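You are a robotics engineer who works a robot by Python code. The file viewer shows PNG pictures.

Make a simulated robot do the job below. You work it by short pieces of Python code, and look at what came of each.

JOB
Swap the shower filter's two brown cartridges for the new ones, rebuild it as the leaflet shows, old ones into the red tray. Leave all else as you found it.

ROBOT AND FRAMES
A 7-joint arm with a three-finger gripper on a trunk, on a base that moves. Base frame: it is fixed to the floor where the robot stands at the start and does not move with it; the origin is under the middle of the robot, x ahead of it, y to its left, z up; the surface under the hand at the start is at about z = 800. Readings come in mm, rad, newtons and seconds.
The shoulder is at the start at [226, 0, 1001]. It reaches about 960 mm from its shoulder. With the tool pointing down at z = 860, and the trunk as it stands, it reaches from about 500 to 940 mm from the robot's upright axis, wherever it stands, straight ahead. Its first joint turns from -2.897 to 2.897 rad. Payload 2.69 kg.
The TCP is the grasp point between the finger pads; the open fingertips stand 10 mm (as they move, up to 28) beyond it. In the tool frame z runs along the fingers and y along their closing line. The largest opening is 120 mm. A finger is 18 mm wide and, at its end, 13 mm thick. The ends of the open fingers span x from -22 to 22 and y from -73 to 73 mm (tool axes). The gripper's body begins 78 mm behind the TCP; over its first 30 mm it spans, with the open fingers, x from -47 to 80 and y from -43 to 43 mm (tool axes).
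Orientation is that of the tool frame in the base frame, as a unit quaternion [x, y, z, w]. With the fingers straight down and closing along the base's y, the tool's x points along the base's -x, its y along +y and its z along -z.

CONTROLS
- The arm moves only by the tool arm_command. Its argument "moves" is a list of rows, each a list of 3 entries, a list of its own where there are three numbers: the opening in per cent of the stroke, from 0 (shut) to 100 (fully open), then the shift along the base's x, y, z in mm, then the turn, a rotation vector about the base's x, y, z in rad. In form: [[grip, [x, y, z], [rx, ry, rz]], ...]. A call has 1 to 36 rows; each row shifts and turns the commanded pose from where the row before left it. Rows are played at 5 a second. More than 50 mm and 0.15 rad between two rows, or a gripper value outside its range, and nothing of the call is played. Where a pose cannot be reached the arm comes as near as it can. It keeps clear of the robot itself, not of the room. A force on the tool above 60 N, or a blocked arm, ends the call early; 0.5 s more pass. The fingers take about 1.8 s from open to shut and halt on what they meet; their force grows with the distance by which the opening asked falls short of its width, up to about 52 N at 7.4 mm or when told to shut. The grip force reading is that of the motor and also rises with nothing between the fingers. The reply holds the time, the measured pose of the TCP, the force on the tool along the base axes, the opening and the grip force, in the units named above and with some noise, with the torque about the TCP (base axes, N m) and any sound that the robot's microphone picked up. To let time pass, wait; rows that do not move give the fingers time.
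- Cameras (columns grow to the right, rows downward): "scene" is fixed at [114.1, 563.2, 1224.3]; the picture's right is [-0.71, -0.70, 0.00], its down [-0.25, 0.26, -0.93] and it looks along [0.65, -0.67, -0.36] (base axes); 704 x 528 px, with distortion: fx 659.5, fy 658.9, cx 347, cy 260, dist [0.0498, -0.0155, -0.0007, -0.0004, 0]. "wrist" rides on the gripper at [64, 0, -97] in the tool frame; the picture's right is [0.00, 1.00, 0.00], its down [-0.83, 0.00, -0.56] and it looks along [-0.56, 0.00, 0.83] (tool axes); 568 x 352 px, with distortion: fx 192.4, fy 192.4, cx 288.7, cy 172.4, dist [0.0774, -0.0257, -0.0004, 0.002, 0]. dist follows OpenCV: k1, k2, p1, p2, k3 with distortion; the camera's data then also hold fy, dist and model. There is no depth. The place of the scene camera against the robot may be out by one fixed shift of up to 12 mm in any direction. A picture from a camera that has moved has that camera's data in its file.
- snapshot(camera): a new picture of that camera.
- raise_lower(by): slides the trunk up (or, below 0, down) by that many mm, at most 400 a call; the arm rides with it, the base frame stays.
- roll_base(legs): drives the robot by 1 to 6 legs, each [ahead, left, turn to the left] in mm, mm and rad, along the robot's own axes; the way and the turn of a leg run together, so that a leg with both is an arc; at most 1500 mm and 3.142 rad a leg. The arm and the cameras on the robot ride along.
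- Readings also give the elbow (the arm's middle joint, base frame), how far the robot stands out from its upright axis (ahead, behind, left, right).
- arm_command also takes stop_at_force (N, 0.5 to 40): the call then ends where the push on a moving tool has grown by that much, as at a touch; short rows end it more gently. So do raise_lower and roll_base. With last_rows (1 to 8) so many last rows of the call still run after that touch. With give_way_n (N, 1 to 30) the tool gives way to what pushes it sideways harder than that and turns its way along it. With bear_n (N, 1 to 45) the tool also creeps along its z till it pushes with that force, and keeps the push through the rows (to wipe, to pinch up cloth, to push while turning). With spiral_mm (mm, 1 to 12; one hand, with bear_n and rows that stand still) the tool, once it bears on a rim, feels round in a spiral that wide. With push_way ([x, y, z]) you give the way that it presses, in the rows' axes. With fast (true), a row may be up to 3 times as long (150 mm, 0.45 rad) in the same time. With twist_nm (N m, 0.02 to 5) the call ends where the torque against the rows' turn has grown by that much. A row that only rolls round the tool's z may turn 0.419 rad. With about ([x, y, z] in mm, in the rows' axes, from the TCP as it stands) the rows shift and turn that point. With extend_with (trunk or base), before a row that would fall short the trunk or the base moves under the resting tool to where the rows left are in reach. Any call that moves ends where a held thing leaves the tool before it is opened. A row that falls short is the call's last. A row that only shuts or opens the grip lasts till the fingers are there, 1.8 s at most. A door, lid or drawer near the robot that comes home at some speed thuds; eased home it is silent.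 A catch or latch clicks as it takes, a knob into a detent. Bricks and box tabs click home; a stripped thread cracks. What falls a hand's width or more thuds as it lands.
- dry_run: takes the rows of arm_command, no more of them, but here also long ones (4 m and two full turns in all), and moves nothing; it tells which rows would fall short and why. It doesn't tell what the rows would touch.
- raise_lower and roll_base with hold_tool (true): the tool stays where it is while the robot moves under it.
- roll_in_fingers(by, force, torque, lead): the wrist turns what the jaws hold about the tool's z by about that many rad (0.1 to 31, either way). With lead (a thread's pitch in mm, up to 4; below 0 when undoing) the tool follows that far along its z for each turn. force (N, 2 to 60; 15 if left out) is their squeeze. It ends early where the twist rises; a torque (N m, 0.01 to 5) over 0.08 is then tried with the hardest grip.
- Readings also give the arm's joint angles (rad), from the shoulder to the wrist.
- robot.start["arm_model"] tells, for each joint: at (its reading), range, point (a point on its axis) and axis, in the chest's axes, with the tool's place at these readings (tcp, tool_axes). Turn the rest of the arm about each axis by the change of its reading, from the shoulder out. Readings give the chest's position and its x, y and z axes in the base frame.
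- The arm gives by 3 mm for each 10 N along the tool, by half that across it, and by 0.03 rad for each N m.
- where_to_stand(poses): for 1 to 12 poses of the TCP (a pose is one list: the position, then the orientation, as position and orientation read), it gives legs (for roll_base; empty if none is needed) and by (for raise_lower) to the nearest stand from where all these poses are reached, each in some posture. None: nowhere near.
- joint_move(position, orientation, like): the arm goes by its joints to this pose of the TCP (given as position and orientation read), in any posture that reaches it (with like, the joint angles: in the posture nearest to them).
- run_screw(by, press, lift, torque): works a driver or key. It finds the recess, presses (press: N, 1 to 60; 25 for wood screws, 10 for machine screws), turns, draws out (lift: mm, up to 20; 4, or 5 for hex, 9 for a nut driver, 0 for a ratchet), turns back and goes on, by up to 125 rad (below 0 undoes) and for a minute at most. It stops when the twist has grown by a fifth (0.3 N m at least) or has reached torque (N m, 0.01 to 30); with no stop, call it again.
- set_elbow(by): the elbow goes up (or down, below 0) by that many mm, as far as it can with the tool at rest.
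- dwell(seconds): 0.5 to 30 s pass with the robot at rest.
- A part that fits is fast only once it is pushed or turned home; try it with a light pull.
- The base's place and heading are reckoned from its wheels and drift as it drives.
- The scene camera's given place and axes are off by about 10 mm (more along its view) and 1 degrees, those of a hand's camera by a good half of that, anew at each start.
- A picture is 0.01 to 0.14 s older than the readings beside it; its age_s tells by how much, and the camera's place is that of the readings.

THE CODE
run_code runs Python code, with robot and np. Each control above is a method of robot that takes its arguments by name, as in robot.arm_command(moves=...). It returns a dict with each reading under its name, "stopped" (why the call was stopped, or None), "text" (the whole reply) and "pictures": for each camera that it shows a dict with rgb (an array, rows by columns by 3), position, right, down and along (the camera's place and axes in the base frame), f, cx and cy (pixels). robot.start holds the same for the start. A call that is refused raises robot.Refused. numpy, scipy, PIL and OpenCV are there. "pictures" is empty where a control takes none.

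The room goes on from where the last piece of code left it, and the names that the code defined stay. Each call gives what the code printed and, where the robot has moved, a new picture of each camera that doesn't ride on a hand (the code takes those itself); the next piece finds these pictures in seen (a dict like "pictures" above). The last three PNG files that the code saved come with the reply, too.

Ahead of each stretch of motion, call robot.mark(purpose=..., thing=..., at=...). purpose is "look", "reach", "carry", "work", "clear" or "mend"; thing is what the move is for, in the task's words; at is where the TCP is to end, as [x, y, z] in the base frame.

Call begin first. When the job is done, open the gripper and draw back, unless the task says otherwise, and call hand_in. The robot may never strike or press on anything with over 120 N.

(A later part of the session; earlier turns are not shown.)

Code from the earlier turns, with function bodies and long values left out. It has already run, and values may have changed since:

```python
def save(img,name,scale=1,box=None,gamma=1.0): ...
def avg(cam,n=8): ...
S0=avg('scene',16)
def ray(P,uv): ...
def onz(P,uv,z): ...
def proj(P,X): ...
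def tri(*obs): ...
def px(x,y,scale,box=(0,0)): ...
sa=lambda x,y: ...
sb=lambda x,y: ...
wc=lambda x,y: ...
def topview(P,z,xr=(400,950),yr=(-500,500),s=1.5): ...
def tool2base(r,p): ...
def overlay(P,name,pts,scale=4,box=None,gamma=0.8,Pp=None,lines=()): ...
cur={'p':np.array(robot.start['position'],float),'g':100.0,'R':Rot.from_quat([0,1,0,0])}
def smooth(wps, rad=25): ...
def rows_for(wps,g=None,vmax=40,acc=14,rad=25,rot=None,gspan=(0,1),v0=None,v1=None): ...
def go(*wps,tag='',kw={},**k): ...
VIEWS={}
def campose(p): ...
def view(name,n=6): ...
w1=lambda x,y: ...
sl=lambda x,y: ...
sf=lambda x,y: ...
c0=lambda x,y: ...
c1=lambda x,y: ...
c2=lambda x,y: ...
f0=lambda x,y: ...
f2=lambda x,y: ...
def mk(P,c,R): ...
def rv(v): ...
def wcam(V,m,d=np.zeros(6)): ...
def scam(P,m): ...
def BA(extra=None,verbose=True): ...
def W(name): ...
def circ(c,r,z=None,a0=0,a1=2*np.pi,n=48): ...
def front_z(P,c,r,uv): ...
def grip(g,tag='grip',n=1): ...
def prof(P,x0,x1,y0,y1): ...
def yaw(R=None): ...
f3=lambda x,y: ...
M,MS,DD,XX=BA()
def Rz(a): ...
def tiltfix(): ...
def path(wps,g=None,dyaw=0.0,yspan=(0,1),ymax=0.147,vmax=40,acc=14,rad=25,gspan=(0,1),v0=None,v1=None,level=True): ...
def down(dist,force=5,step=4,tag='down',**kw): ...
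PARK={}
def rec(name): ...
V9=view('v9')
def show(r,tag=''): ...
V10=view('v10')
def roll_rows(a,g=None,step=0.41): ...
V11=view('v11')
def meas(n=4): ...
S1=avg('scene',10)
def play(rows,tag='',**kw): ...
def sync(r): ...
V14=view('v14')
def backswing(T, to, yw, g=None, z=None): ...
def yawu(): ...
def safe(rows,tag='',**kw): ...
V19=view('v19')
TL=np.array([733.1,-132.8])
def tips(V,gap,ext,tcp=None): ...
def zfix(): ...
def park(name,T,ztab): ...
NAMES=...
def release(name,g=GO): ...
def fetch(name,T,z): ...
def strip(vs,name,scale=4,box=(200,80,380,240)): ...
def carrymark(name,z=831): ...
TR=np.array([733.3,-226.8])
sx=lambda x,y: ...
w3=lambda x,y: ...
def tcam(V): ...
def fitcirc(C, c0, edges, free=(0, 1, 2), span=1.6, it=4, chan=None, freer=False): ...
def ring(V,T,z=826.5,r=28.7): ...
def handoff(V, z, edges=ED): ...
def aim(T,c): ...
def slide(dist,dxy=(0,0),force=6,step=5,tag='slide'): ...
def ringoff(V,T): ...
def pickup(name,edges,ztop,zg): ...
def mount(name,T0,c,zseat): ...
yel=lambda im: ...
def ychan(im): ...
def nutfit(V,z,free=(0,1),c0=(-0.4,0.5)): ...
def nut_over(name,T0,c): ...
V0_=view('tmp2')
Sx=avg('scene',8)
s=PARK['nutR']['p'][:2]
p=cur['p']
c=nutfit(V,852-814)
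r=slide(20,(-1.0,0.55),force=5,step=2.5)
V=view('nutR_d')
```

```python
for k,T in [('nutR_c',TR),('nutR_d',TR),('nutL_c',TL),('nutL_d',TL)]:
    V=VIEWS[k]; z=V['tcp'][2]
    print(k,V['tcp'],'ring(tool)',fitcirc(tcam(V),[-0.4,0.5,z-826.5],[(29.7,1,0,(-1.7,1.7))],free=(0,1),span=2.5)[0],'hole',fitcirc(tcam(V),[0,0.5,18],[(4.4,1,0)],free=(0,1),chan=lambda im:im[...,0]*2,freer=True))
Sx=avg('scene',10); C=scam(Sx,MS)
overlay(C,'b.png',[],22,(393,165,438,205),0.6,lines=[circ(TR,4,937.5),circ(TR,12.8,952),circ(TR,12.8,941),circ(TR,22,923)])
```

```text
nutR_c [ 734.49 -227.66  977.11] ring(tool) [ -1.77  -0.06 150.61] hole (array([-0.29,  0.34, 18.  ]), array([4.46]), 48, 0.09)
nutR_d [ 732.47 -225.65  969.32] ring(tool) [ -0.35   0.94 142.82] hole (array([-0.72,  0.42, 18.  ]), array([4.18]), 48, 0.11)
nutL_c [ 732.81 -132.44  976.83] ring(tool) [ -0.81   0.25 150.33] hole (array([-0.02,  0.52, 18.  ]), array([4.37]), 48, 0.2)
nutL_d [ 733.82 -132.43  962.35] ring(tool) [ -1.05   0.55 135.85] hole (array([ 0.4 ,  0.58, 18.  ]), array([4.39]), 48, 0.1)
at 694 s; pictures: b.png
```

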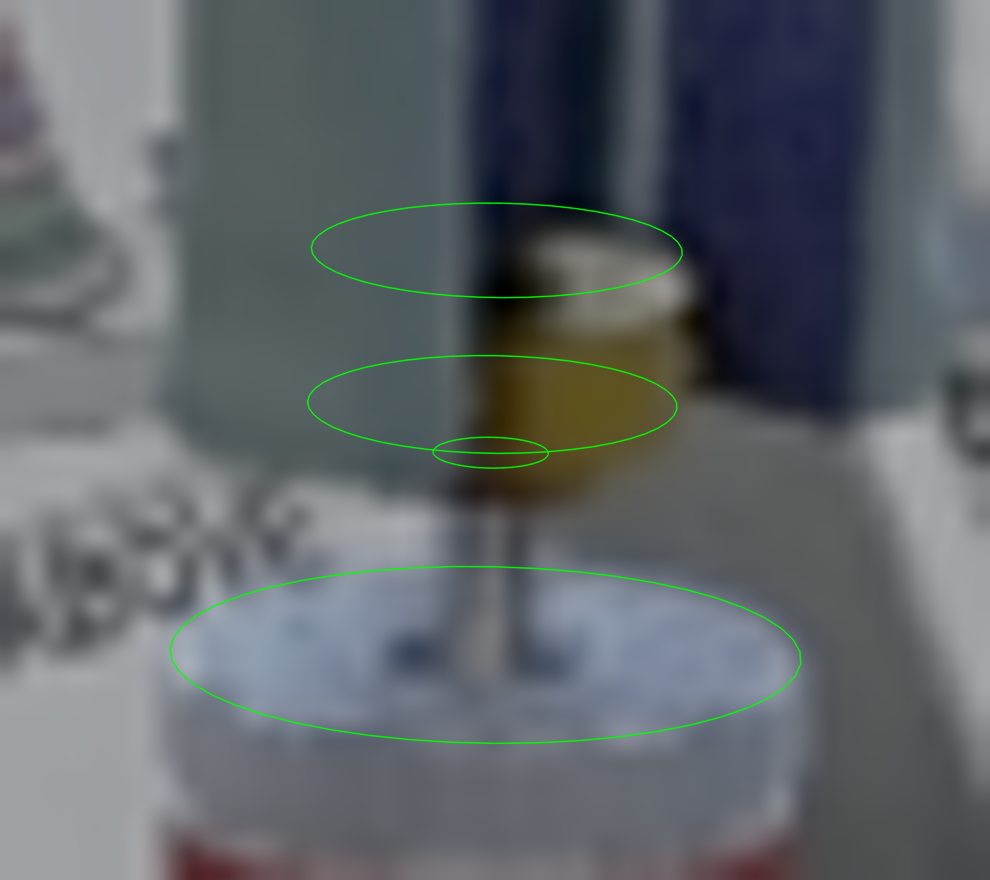

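```python
robot.mark(purpose='mend',thing='right brass nut: centre it on the rod',at=[*TR,962])
rows=[[cur['g'],[1.0,-0.4,0.0],[0,0,0]]]+[[cur['g'],[0,0,-2.0],[0,0,0]]]*6
p0=cur['p'].copy(); r=show(robot.arm_command(moves=rows,stop_at_force=7),'slide'); cur['p']=np.r_[p0[:2]+[1.0,-0.4],r['position'][2]]; zfix(); print(cur['p'])
V=view('nutR_d2'); strip([V,VIEWS['nutL_d']],'a.png',6,(220,90,360,230))
```

```text
slide t 695.9 pos [734.2, -225.6, 963.7] yaw -3.14 tilt [0. 0.] F [0.4, -0.1, 0.7] T [-0.09, -0.01, 0.02] gap 25.1 ff 38.9 elb [ 550.   80. 1149.] j7 -1.115 stop stopped in row 7: the force on the tool changed by as much as was asked; the commanded pose now lies on the row's line, as far along as the tool got
[ 733.3  -226.65  963.  ]
at 696 s; pictures: scene, a.png
```

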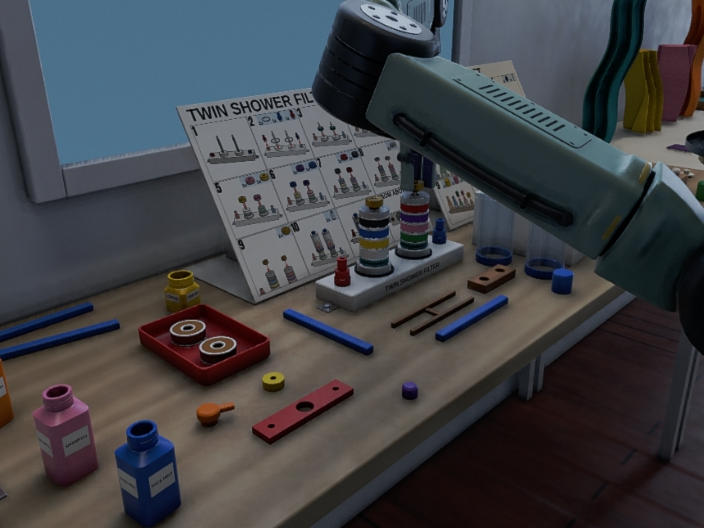

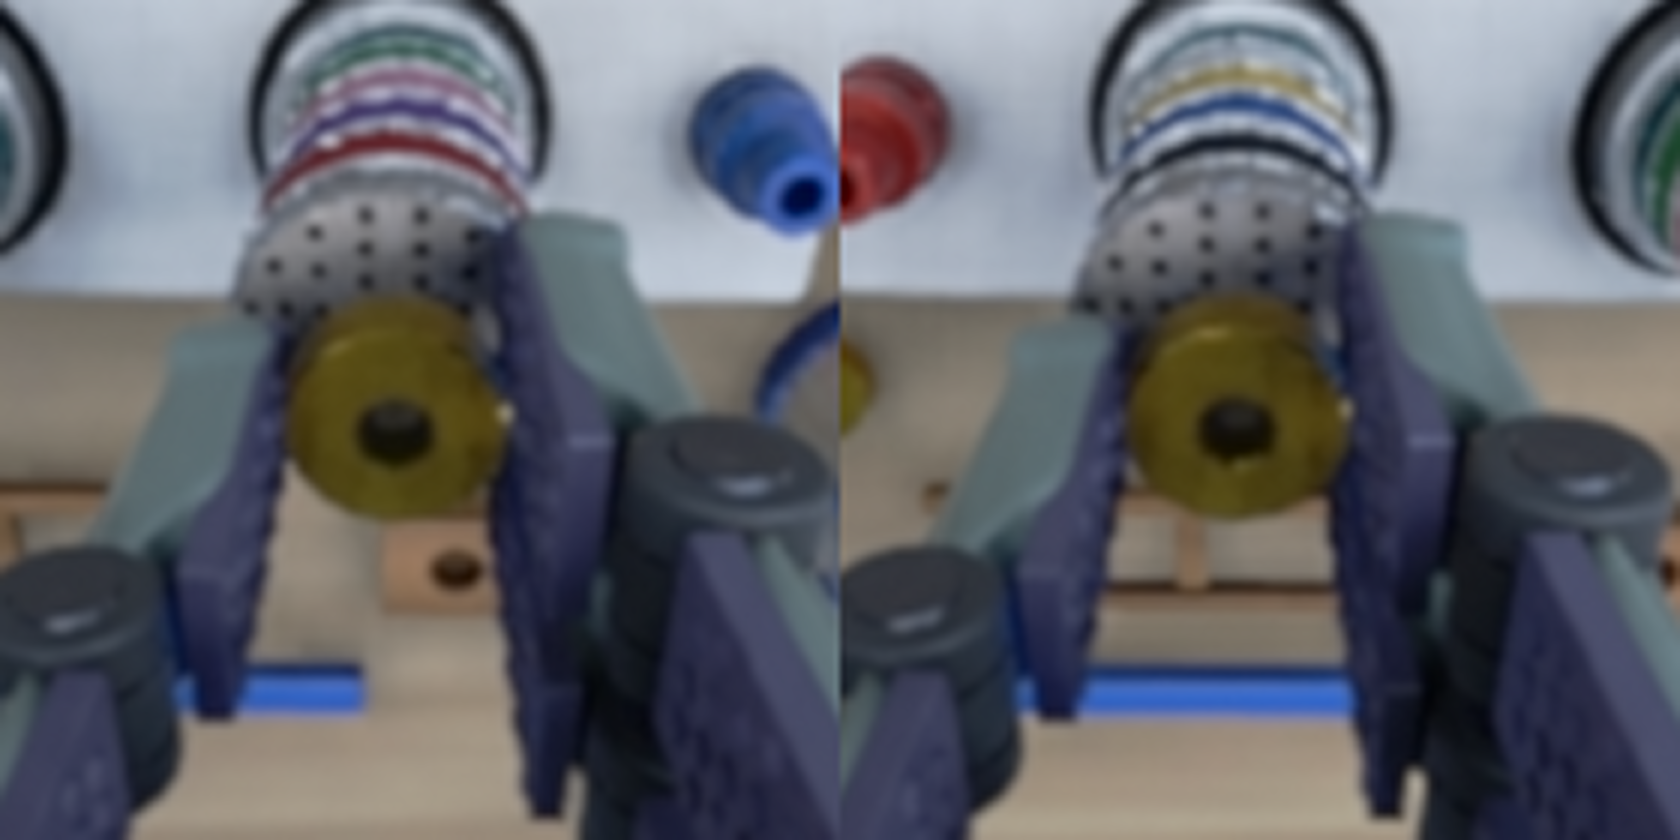

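```python
robot.mark(purpose='work',thing='right brass nut: screw it down',at=[*TR,956])
play([[cur['g'],[0,0,-0.6],[0,0,0]]],'bear')
r=sync(show(robot.roll_in_fingers(by=31,force=25,lead=1.25,torque=0.3),'roll'))
V=view('nutR_e'); strip([V,V14],'a.png',6,(220,90,360,230)); print(V['tcp'])
```

```text
bear t 696.3 pos [734.2, -225.6, 963.7] yaw -3.14 tilt [0. 0.] F [-0.7, -0.2, 2.2] T [-0.06, 0.03, 0.01] gap 25.1 ff 39.8 elb [ 550.   80. 1149.] j7 -1.115 stop None
    cmd [ 733.3  -226.65  962.4 ] meas-cmd [0.9  1.05 1.3 ]
roll t 755.7 pos [732.4, -227.2, 959.0] yaw -0.71 tilt [  4. -12.] F [-0.6, -0.4, 0.2] T [-0.01, 0.04, -0.04] gap 37.8 ff 0.1 elb [ 569.   77. 1090.] j7 2.677 stop None
    ['mean force: [-0.12, 0.01, 0.09]', 'fingers rolled: 19.548', 'strokes: 7']
[ 733.28 -227.09  959.34]
at 756 s; pictures: scene, a.png
```

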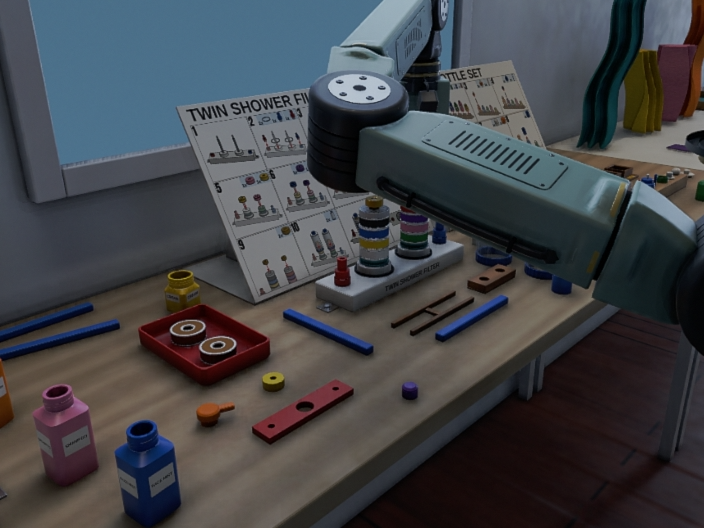

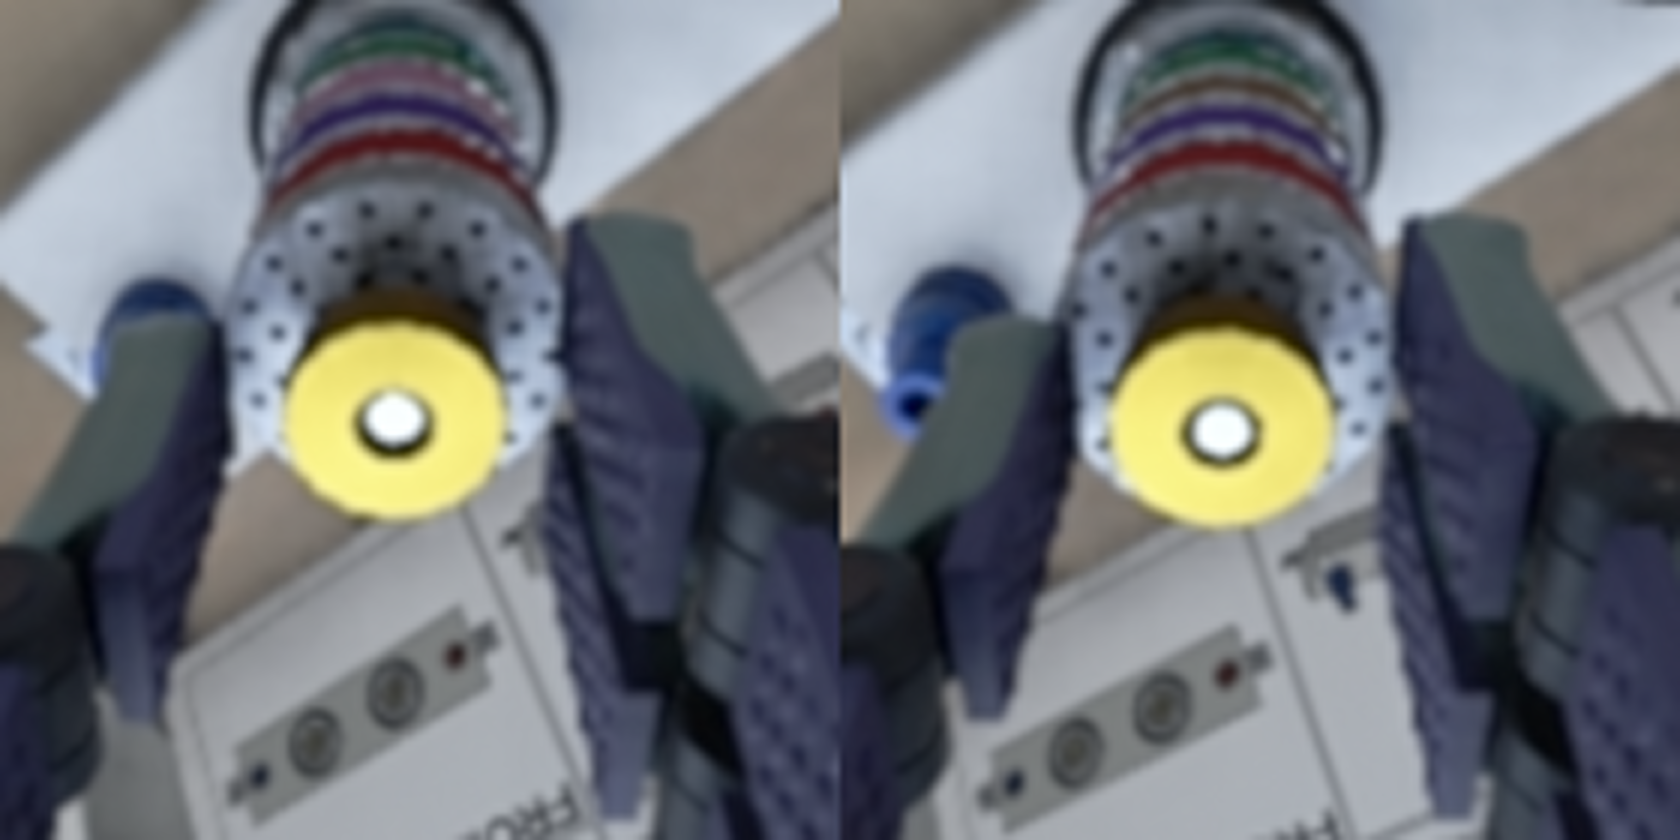

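```python
cur['g']=r['finger_gap']/1.2
play(backswing(TR,4.7,yawu(),z=957.3),'back')
r=sync(show(robot.roll_in_fingers(by=16,force=25,lead=1.25,torque=0.3),'roll'))
V=view('nutR_f'); strip([V,VIEWS['nutL_f'],V14],'a.png',4,(220,90,360,230))
Sx=avg('scene',8); save(np.hstack([Sx['rgb'][165:235,385:445],S1['rgb'][165:235,385:445]]),'b.png',12,None,0.6)
```

```text
back t 759.0 pos [733.9, -227.6, 958.2] yaw -1.58 tilt [1. 7.] F [0.4, 0.0, -0.3] T [0.01, 0.0, -0.02] gap 37.8 ff 0.0 elb [ 550.   77. 1146.] j7 -2.679 stop None
    cmd [ 733.3 -226.8  957.3] meas-cmd [ 0.6 -0.8  0.9]
roll t 783.6 pos [732.5, -226.4, 955.2] yaw 2.07 tilt [-1.  5.] F [-0.9, -0.2, 0.0] T [0.03, 0.01, 0.01] gap 37.8 ff 0.1 elb [ 563.   78. 1113.] j7 -0.08 stop the twist at the wrist rose to the torque asked for
    ['mean force: [0.17, 0.01, 0.05]', 'fingers rolled: 5.463', 'strokes: 4']
at 784 s; pictures: scene, a.png, b.png
```

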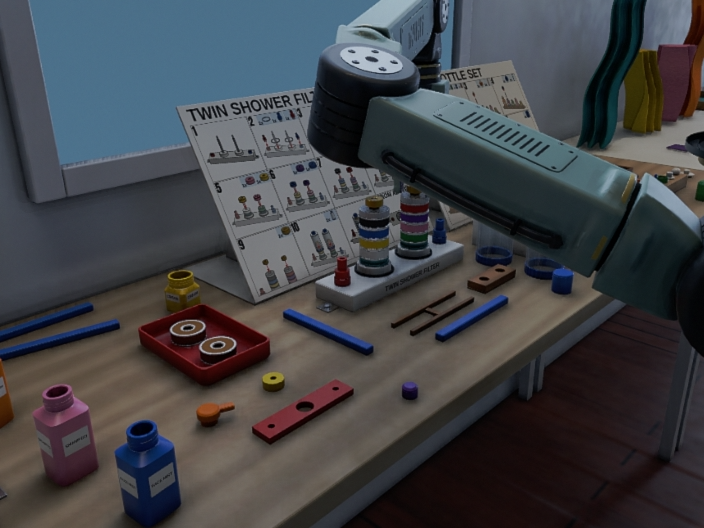

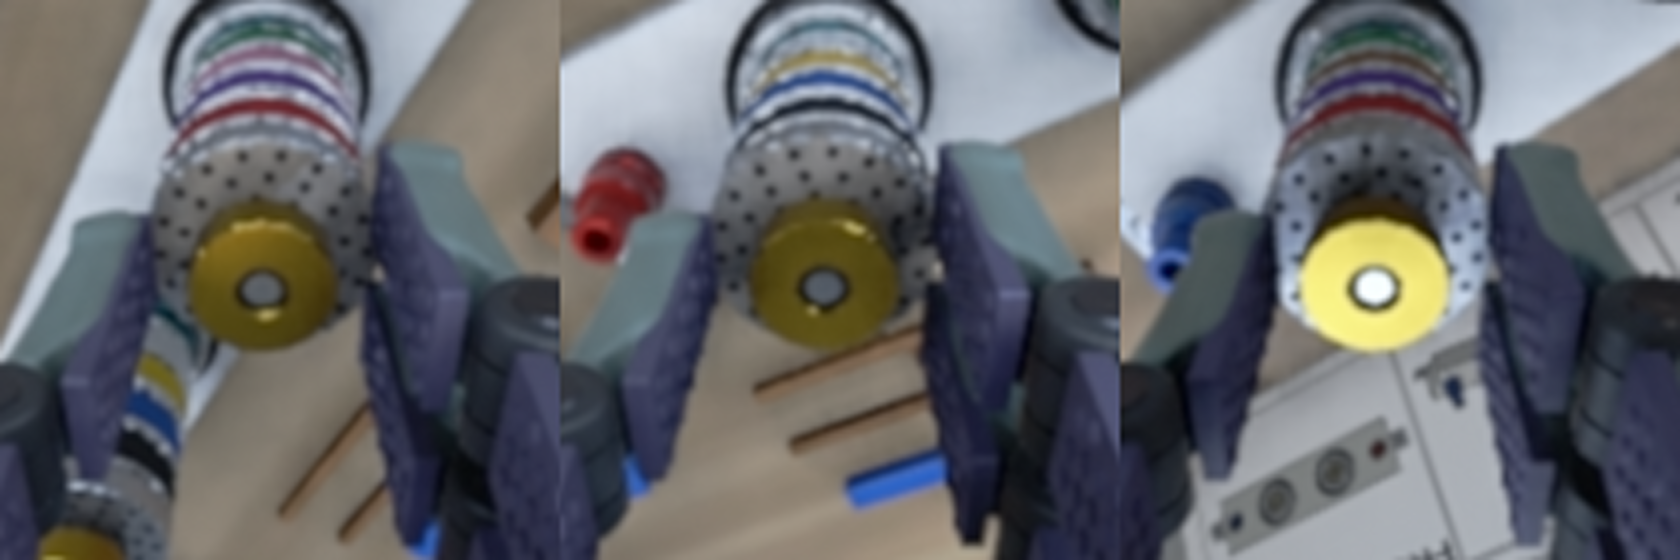

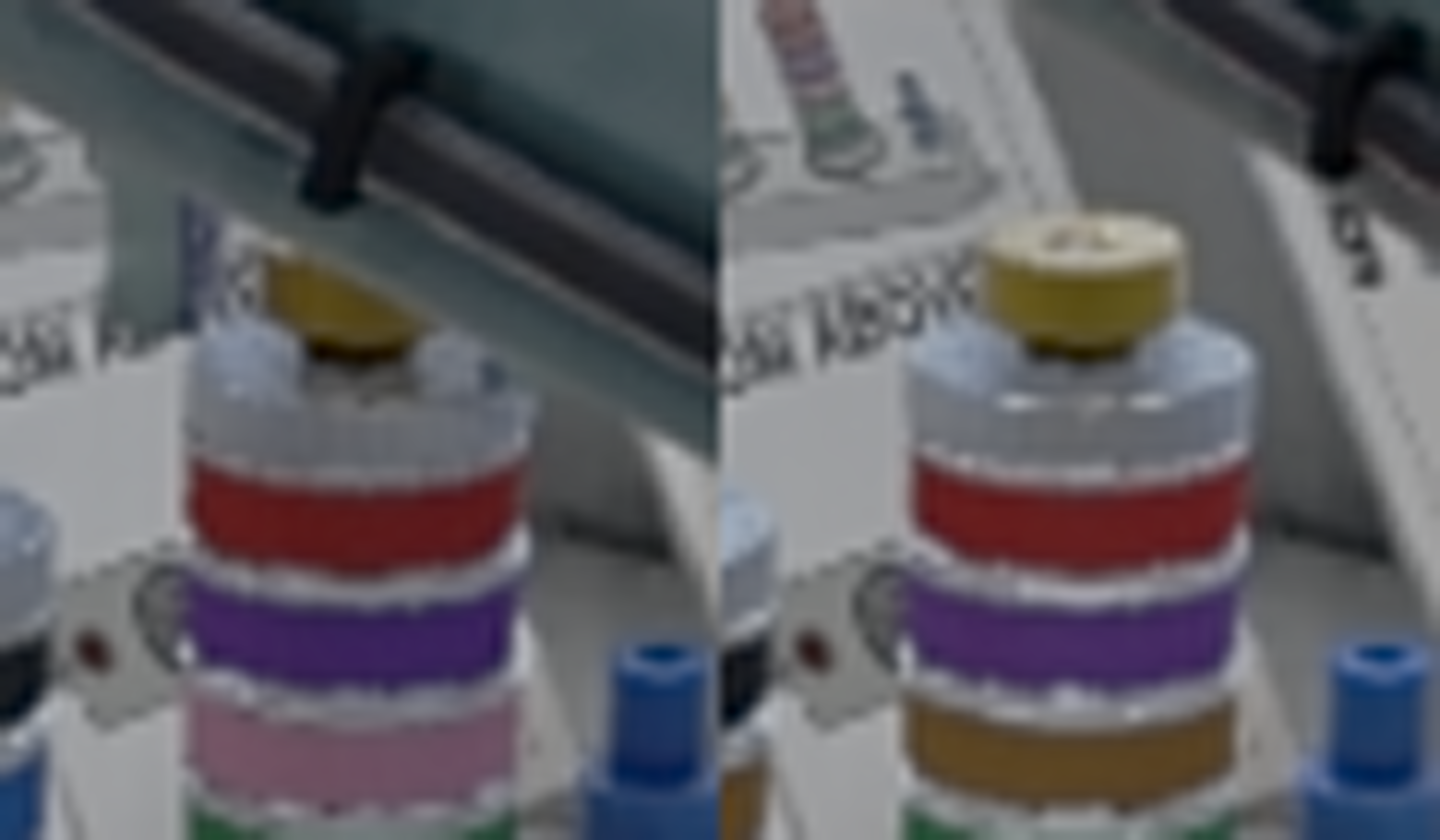

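```python
cur['g']=r['finger_gap']/1.2
def bchan(im): return 400*(im[...,2]-im[...,0])/(im[...,2]+im[...,0]+8)
def knobfit(V,z): return fitcirc(tcam(V),[-0.4,0.5,z],[(15,-1,0,(1.2,2*np.pi-1.2))],free=(0,1),chan=bchan,span=2.2,freer=True)
for k in ['v3','v5','v7','v8','v11','v12']: print(k,knobfit(VIEWS[k],17))
def to_housing(name):
    s=PARK[name]['p'][:2]; p=cur['p']
    robot.mark(purpose='reach',thing=NAMES[name],at=[*s,946])
    zt=max(1008,p[2]+42)
    safe(path([(p[0],p[1],zt),(*s,zt),(*s,968)],g=38,dyaw=np.pi-yawu(),yspan=(0.12,0.9),gspan=(0.15,0.7),rad=[20,24],vmax=40,acc=13,v0=10,v1=6),'reach')
    V=view(name+'_a'); c=knobfit(V,968-929); print(c,V['tcp'])
    overlay(tcam(V),'a.png',[],7,(210,50,370,210),lines=[circ(c[0],c[1][0]),circ([-0.4,0.5,968-799],29)])
    return c
c=to_housing('housingL')
Sx=avg('scene',8); save(np.hstack([Sx['rgb'][175:285,350:440],S1['rgb'][175:285,350:440]]),'b.png',9,None,0.6)
```

```text
v3 (array([ 0.65,  0.13, 17.  ]), array([14.94]), 47, 0.28)
v5 (array([ 1.04,  0.26, 17.  ]), array([14.71]), 48, 0.14)
v7 (array([ 1. ,  0.5, 17. ]), array([14.73]), 48, 0.15)
v8 (array([ 1.49,  0.18, 17.  ]), array([15.05]), 48, 0.14)
v11 (array([ 0.7,  0.3, 17. ]), array([14.75]), 47, 0.27)
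v12 (array([ 0.21,  0.07, 17.  ]), array([15.]), 48, 0.14)
reach t 786.4 pos [574.0, -356.8, 968.6] yaw 3.14 tilt [ 0. -0.] F [-0.2, -0.1, -0.4] T [0.0, -0.02, 0.02] gap 45.7 ff 0.0 elb [ 560.    1. 1138.] j7 -1.623 stop None
    cmd [ 572.4 -355.2  968. ] meas-cmd [ 1.6 -1.6  0.6]
(array([ 0.84, -2.66, 39.  ]), array([14.15]), 48, 0.11) [ 573.85 -355.87  970.  ]
at 786 s; pictures: scene, a.png, b.png
```

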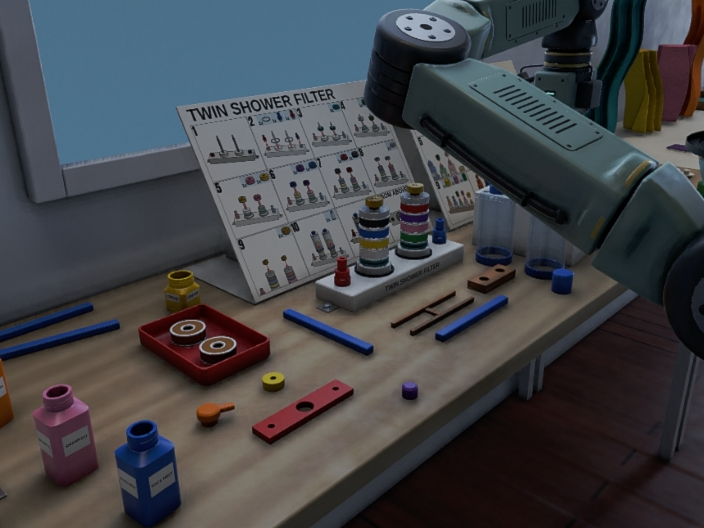

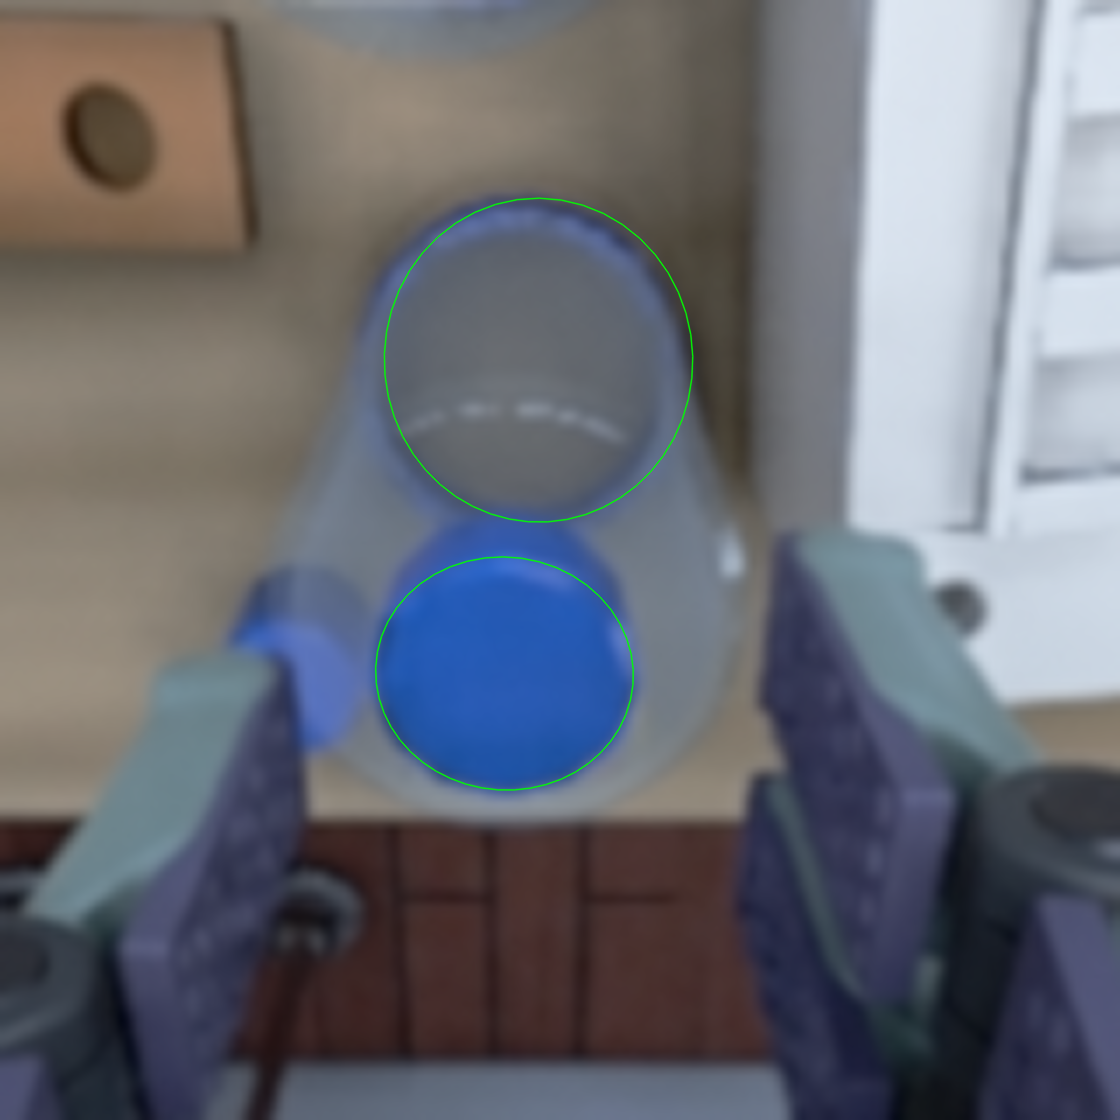

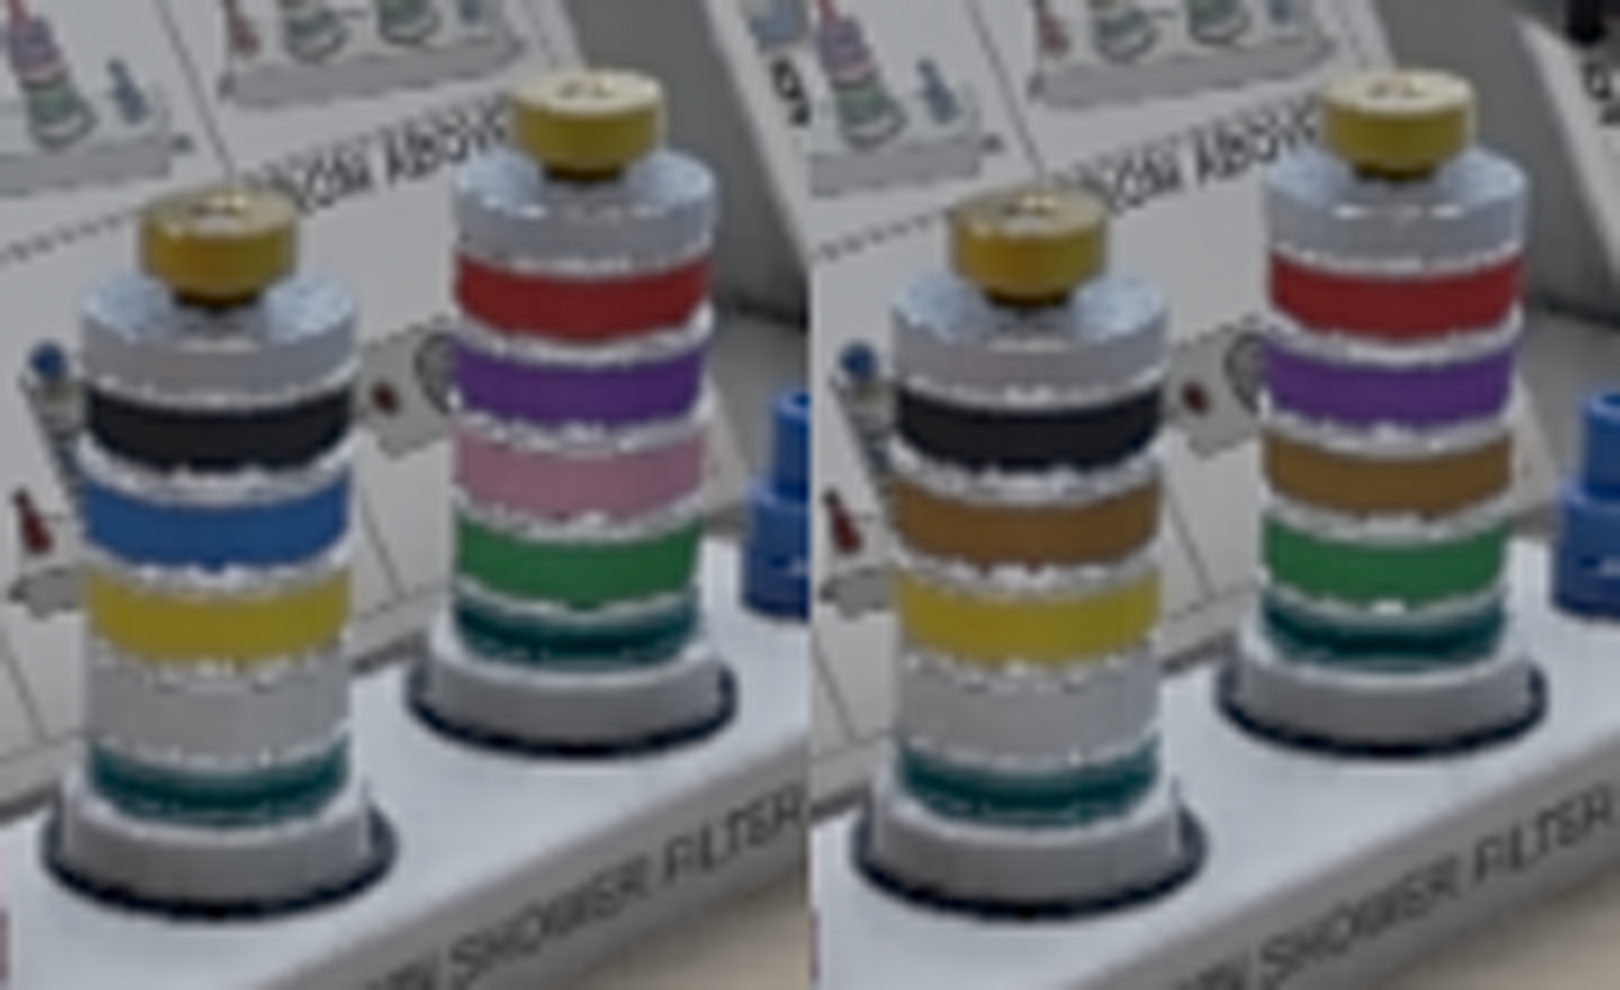

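```python
cur['p']=cur['p']+np.array([1.1,-0.9,0.9])
def housing_over(name,T,c):
    o=c[0][:2]-np.array([0.8,0.3]); assert np.linalg.norm(o)<4.5 and c[2]>40
    d=cur['R'].apply([o[0],o[1],0])
    go((cur['p'][0]+d[0],cur['p'][1]+d[1],946.2),g=34,vmax=12,acc=7,v1=5,tag='lower')
    a=view(name+'_b0'); r=grip(18); assert 27.5<r['finger_gap']<31
    b=view(name+'_b'); print('held',knobfit(a,17),knobfit(b,17))
    robot.mark(purpose='carry',thing=NAMES[name]+', back over its stack',at=[*T,986])
    p=cur['p']
    safe(path([(p[0],p[1],1128),(*T,1128),(*T,1094)],rad=[40,22],vmax=40,acc=11,v0=8,v1=4),'carry')
    V=view(name+'_c'); print('held',knobfit(V,17),V['tcp'])
    zb=946.2-799
    overlay(tcam(V),'a.png',[],9,(230,60,350,190),lines=[circ([-0.4,0.5,zb],29.5),circ([-0.4,0.5,1094-826.5],29.7)])
    Sx=avg('scene',8); C=scam(Sx,MS); u=proj(C,[*T,940])[0].astype(int)
    overlay(C,'b.png',[],9,(u[0]-50,u[1]-70,u[0]+50,u[1]+40),0.6,lines=[circ(T,29,1094-zb),circ(T,29,1094-zb+15)])
    return V
V=housing_over('housingL',TL,c)
```

```text
lower t 787.4 pos [573.0, -352.9, 946.8] yaw 3.14 tilt [ 0. -0.] F [0.0, 0.0, 0.2] T [-0.01, 0.03, 0.03] gap 40.2 ff 0.1 elb [ 566.    5. 1128.] j7 -1.634 stop None
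    cmd [ 573.54 -353.14  946.2 ] meas-cmd [-0.54  0.24  0.6 ]
grip t 788.6 pos [573.0, -353.0, 946.8] yaw 3.14 tilt [0. 2.] F [-0.2, -0.7, 0.3] T [-0.01, 0.02, 0.02] gap 29.3 ff 49.4 elb [ 566.    5. 1128.] j7 -1.634 stop None
    ['mean force: [0.3, -0.37, 0.15]']
    cmd [ 573.54 -353.14  946.2 ] meas-cmd [-0.54  0.14  0.6 ]
held (array([ 0.38,  1.05, 17.  ]), array([14.1]), 48, 0.13) (array([ 0.01,  0.27, 17.  ]), array([14.78]), 48, 0.13)
carry t 792.1 pos [732.9, -132.1, 1092.8] yaw 3.14 tilt [0. 2.] F [0.3, 0.0, -1.2] T [0.02, 0.0, -0.01] gap 29.3 ff 49.6 elb [ 517.  117. 1178.] j7 -0.956 stop None
    cmd [ 733.1 -132.8 1094. ] meas-cmd [-0.2  0.7 -1.2]
held (array([ 0.24,  0.31, 17.  ]), array([14.81]), 46, 0.16) [ 733.51 -131.61 1092.69]
at 792 s; pictures: scene, a.png, b.png
```

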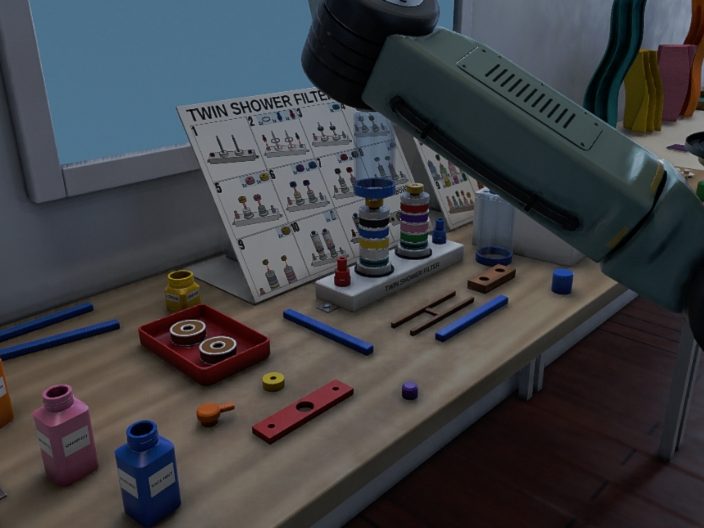

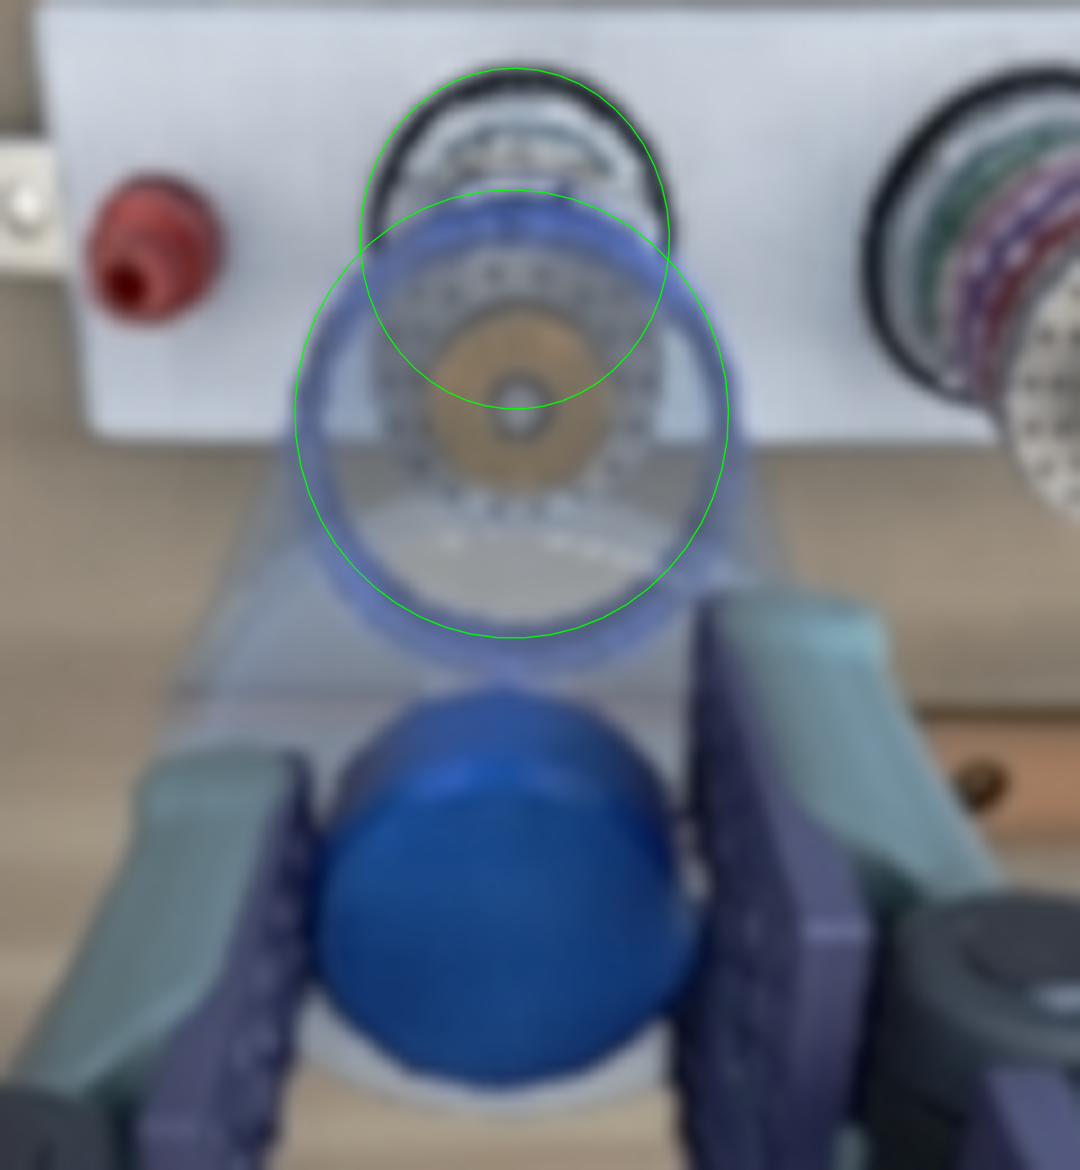

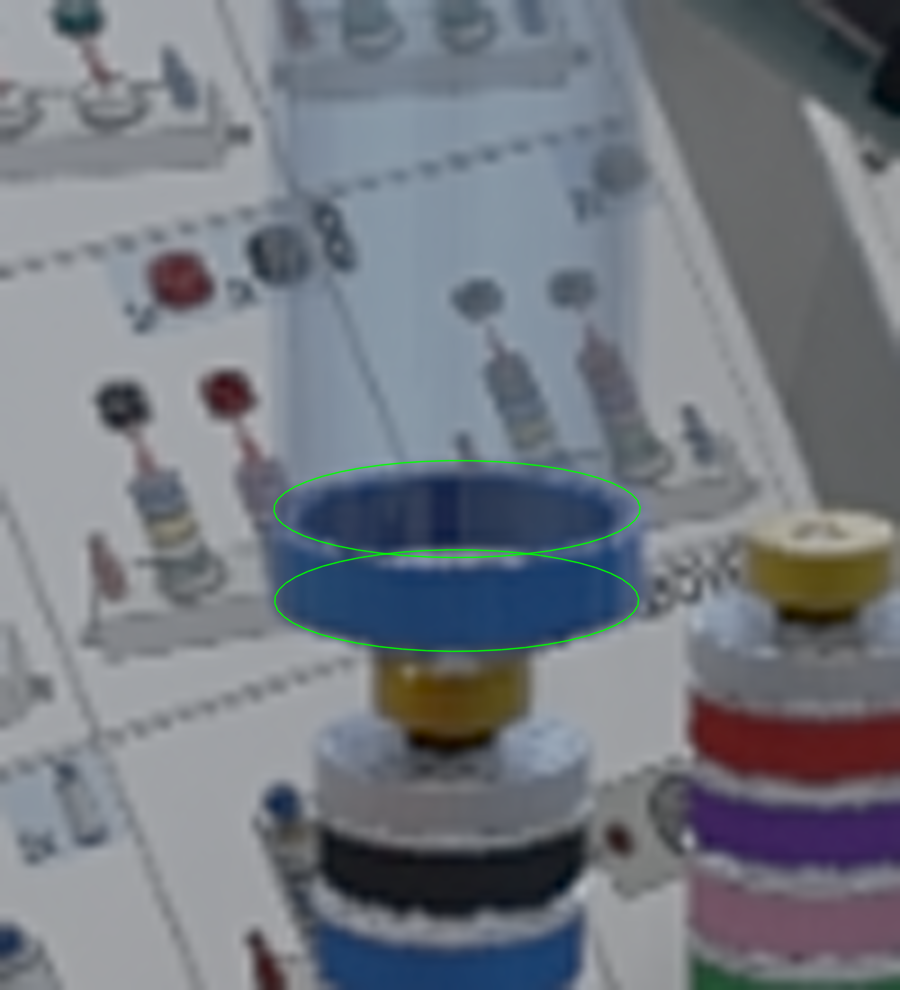

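```python
r=slide(114,(0.1,-0.2),force=6,step=5)
V=view('housingL_d'); strip([V,V11,V10],'a.png',4,(220,60,360,230))
Sx=avg('scene',8); save(Sx,'b.png',9,(345,175,445,285),0.6)
```

```text
slide t 797.4 pos [734.8, -133.1, 983.6] yaw 3.14 tilt [ 2. -2.] F [0.3, 0.1, -0.1] T [0.03, -0.12, -0.01] gap 29.3 ff 48.8 elb [ 526.  150. 1131.] j7 -1.037 stop stopped in row 23: the force on the tool changed by as much as was asked; the commanded pose now lies on the row's line, as far along as the tool got
    cmd [ 733.2  -133.    984.27]
at 797 s; pictures: scene, a.png, b.png
```

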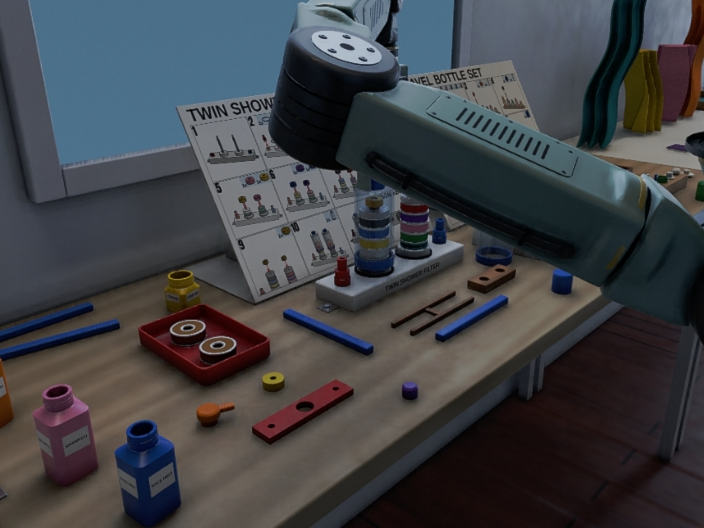

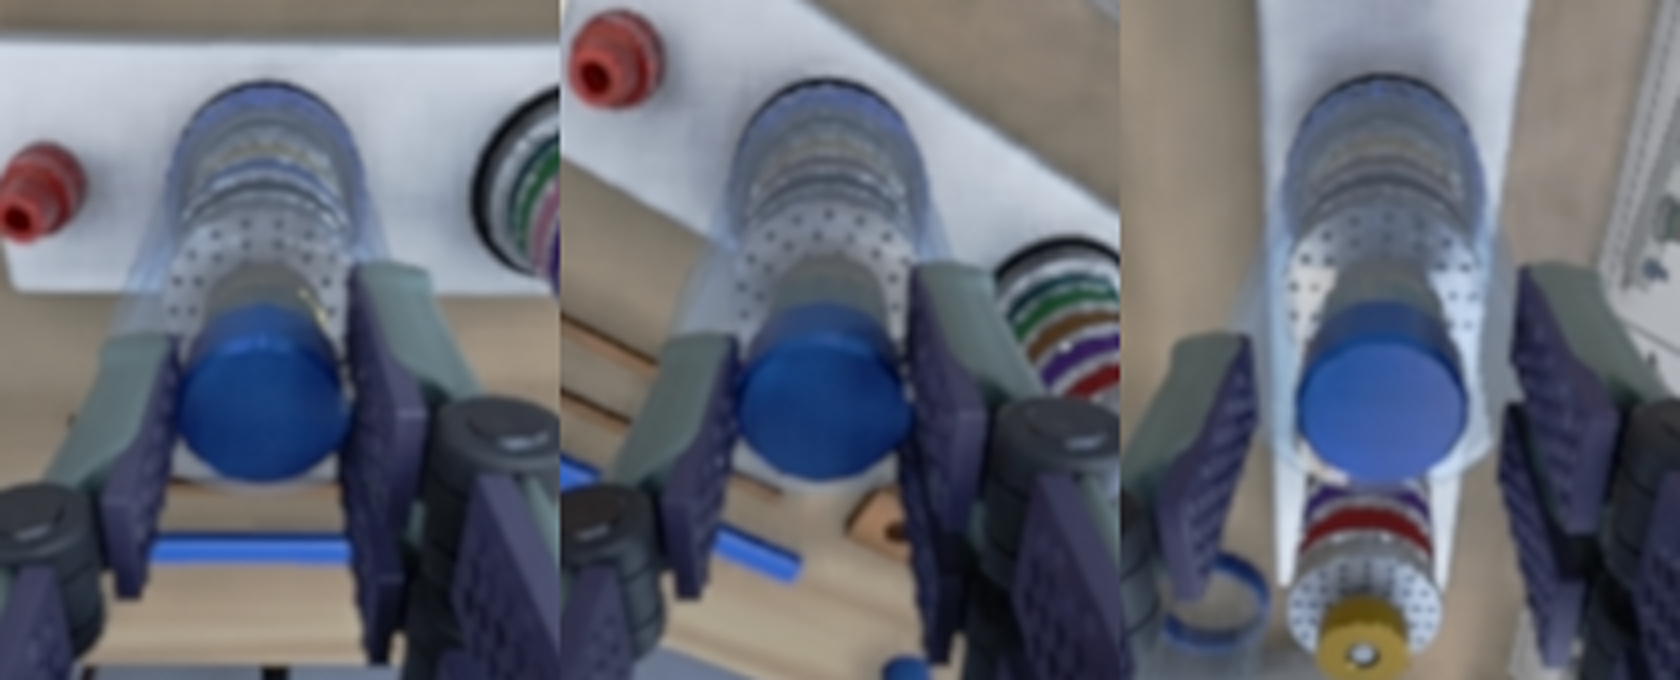

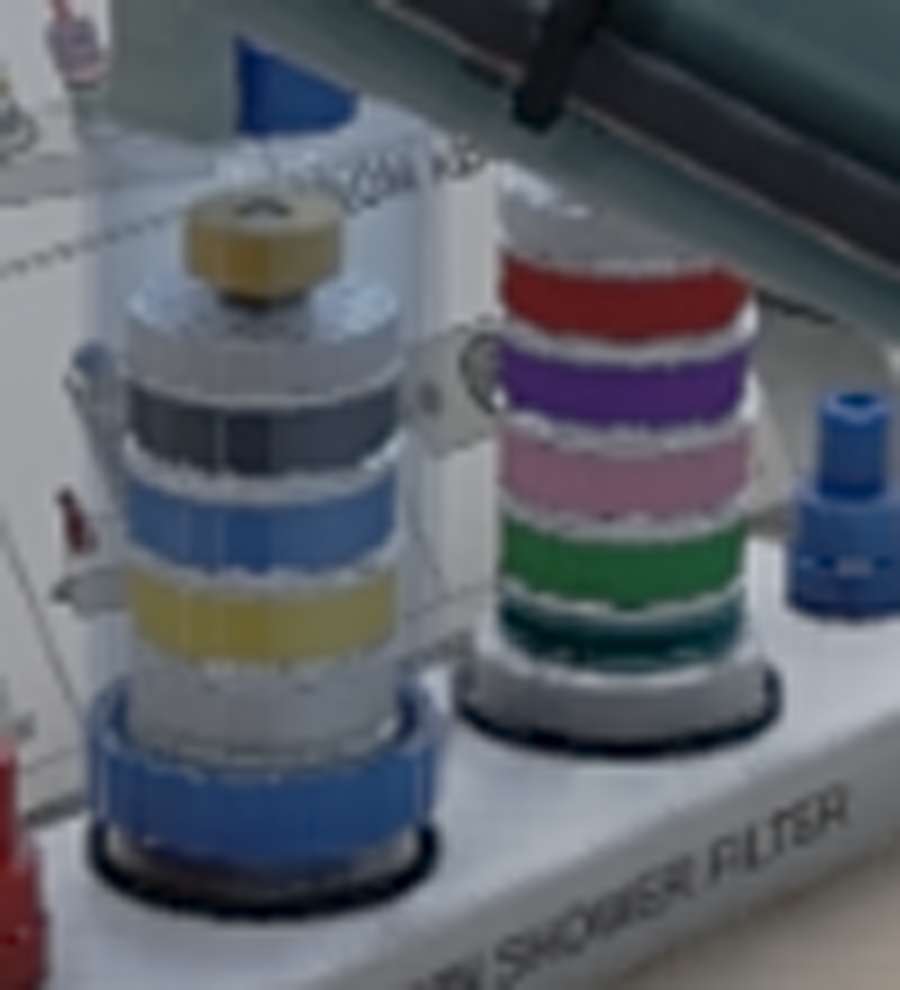

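```python
robot.mark(purpose='work',thing='left housing: screw it down',at=[*TL,977])
play([[cur['g'],[0.3,0,-0.7],[0,0,0]]],'bear')
r=sync(show(robot.roll_in_fingers(by=26,force=30,lead=2.6,torque=0.5),'roll'))
V=view('housingL_e'); strip([V,V9],'a.png',4,(220,60,360,230)); print(V['tcp'])
Sx=avg('scene',8); save(np.hstack([Sx['rgb'][215:290,345:405],S0['rgb'][215:290,345:405]]),'b.png',12,None,0.6)
```

```text
bear t 797.6 pos [734.8, -133.0, 983.6] yaw 3.14 tilt [ 2. -2.] F [3.0, -2.1, 1.5] T [0.05, -0.12, 0.0] gap 29.3 ff 49.6 elb [ 526.  150. 1131.] j7 -1.037 stop None
    cmd [ 733.5  -133.    983.57] meas-cmd [1.3  0.   0.03]
roll t 856.6 pos [733.0, -132.7, 978.0] yaw -0.52 tilt [  6. -10.] F [0.6, 0.2, -0.7] T [-0.01, -0.02, 0.01] gap 43.7 ff 0.0 elb [ 545.  149. 1083.] j7 2.578 stop None
    ['mean force: [-0.32, -0.21, 0.11]', 'fingers rolled: 19.373', 'strokes: 7']
[ 732.7  -132.9   977.89]
at 857 s; pictures: scene, a.png, b.png
```

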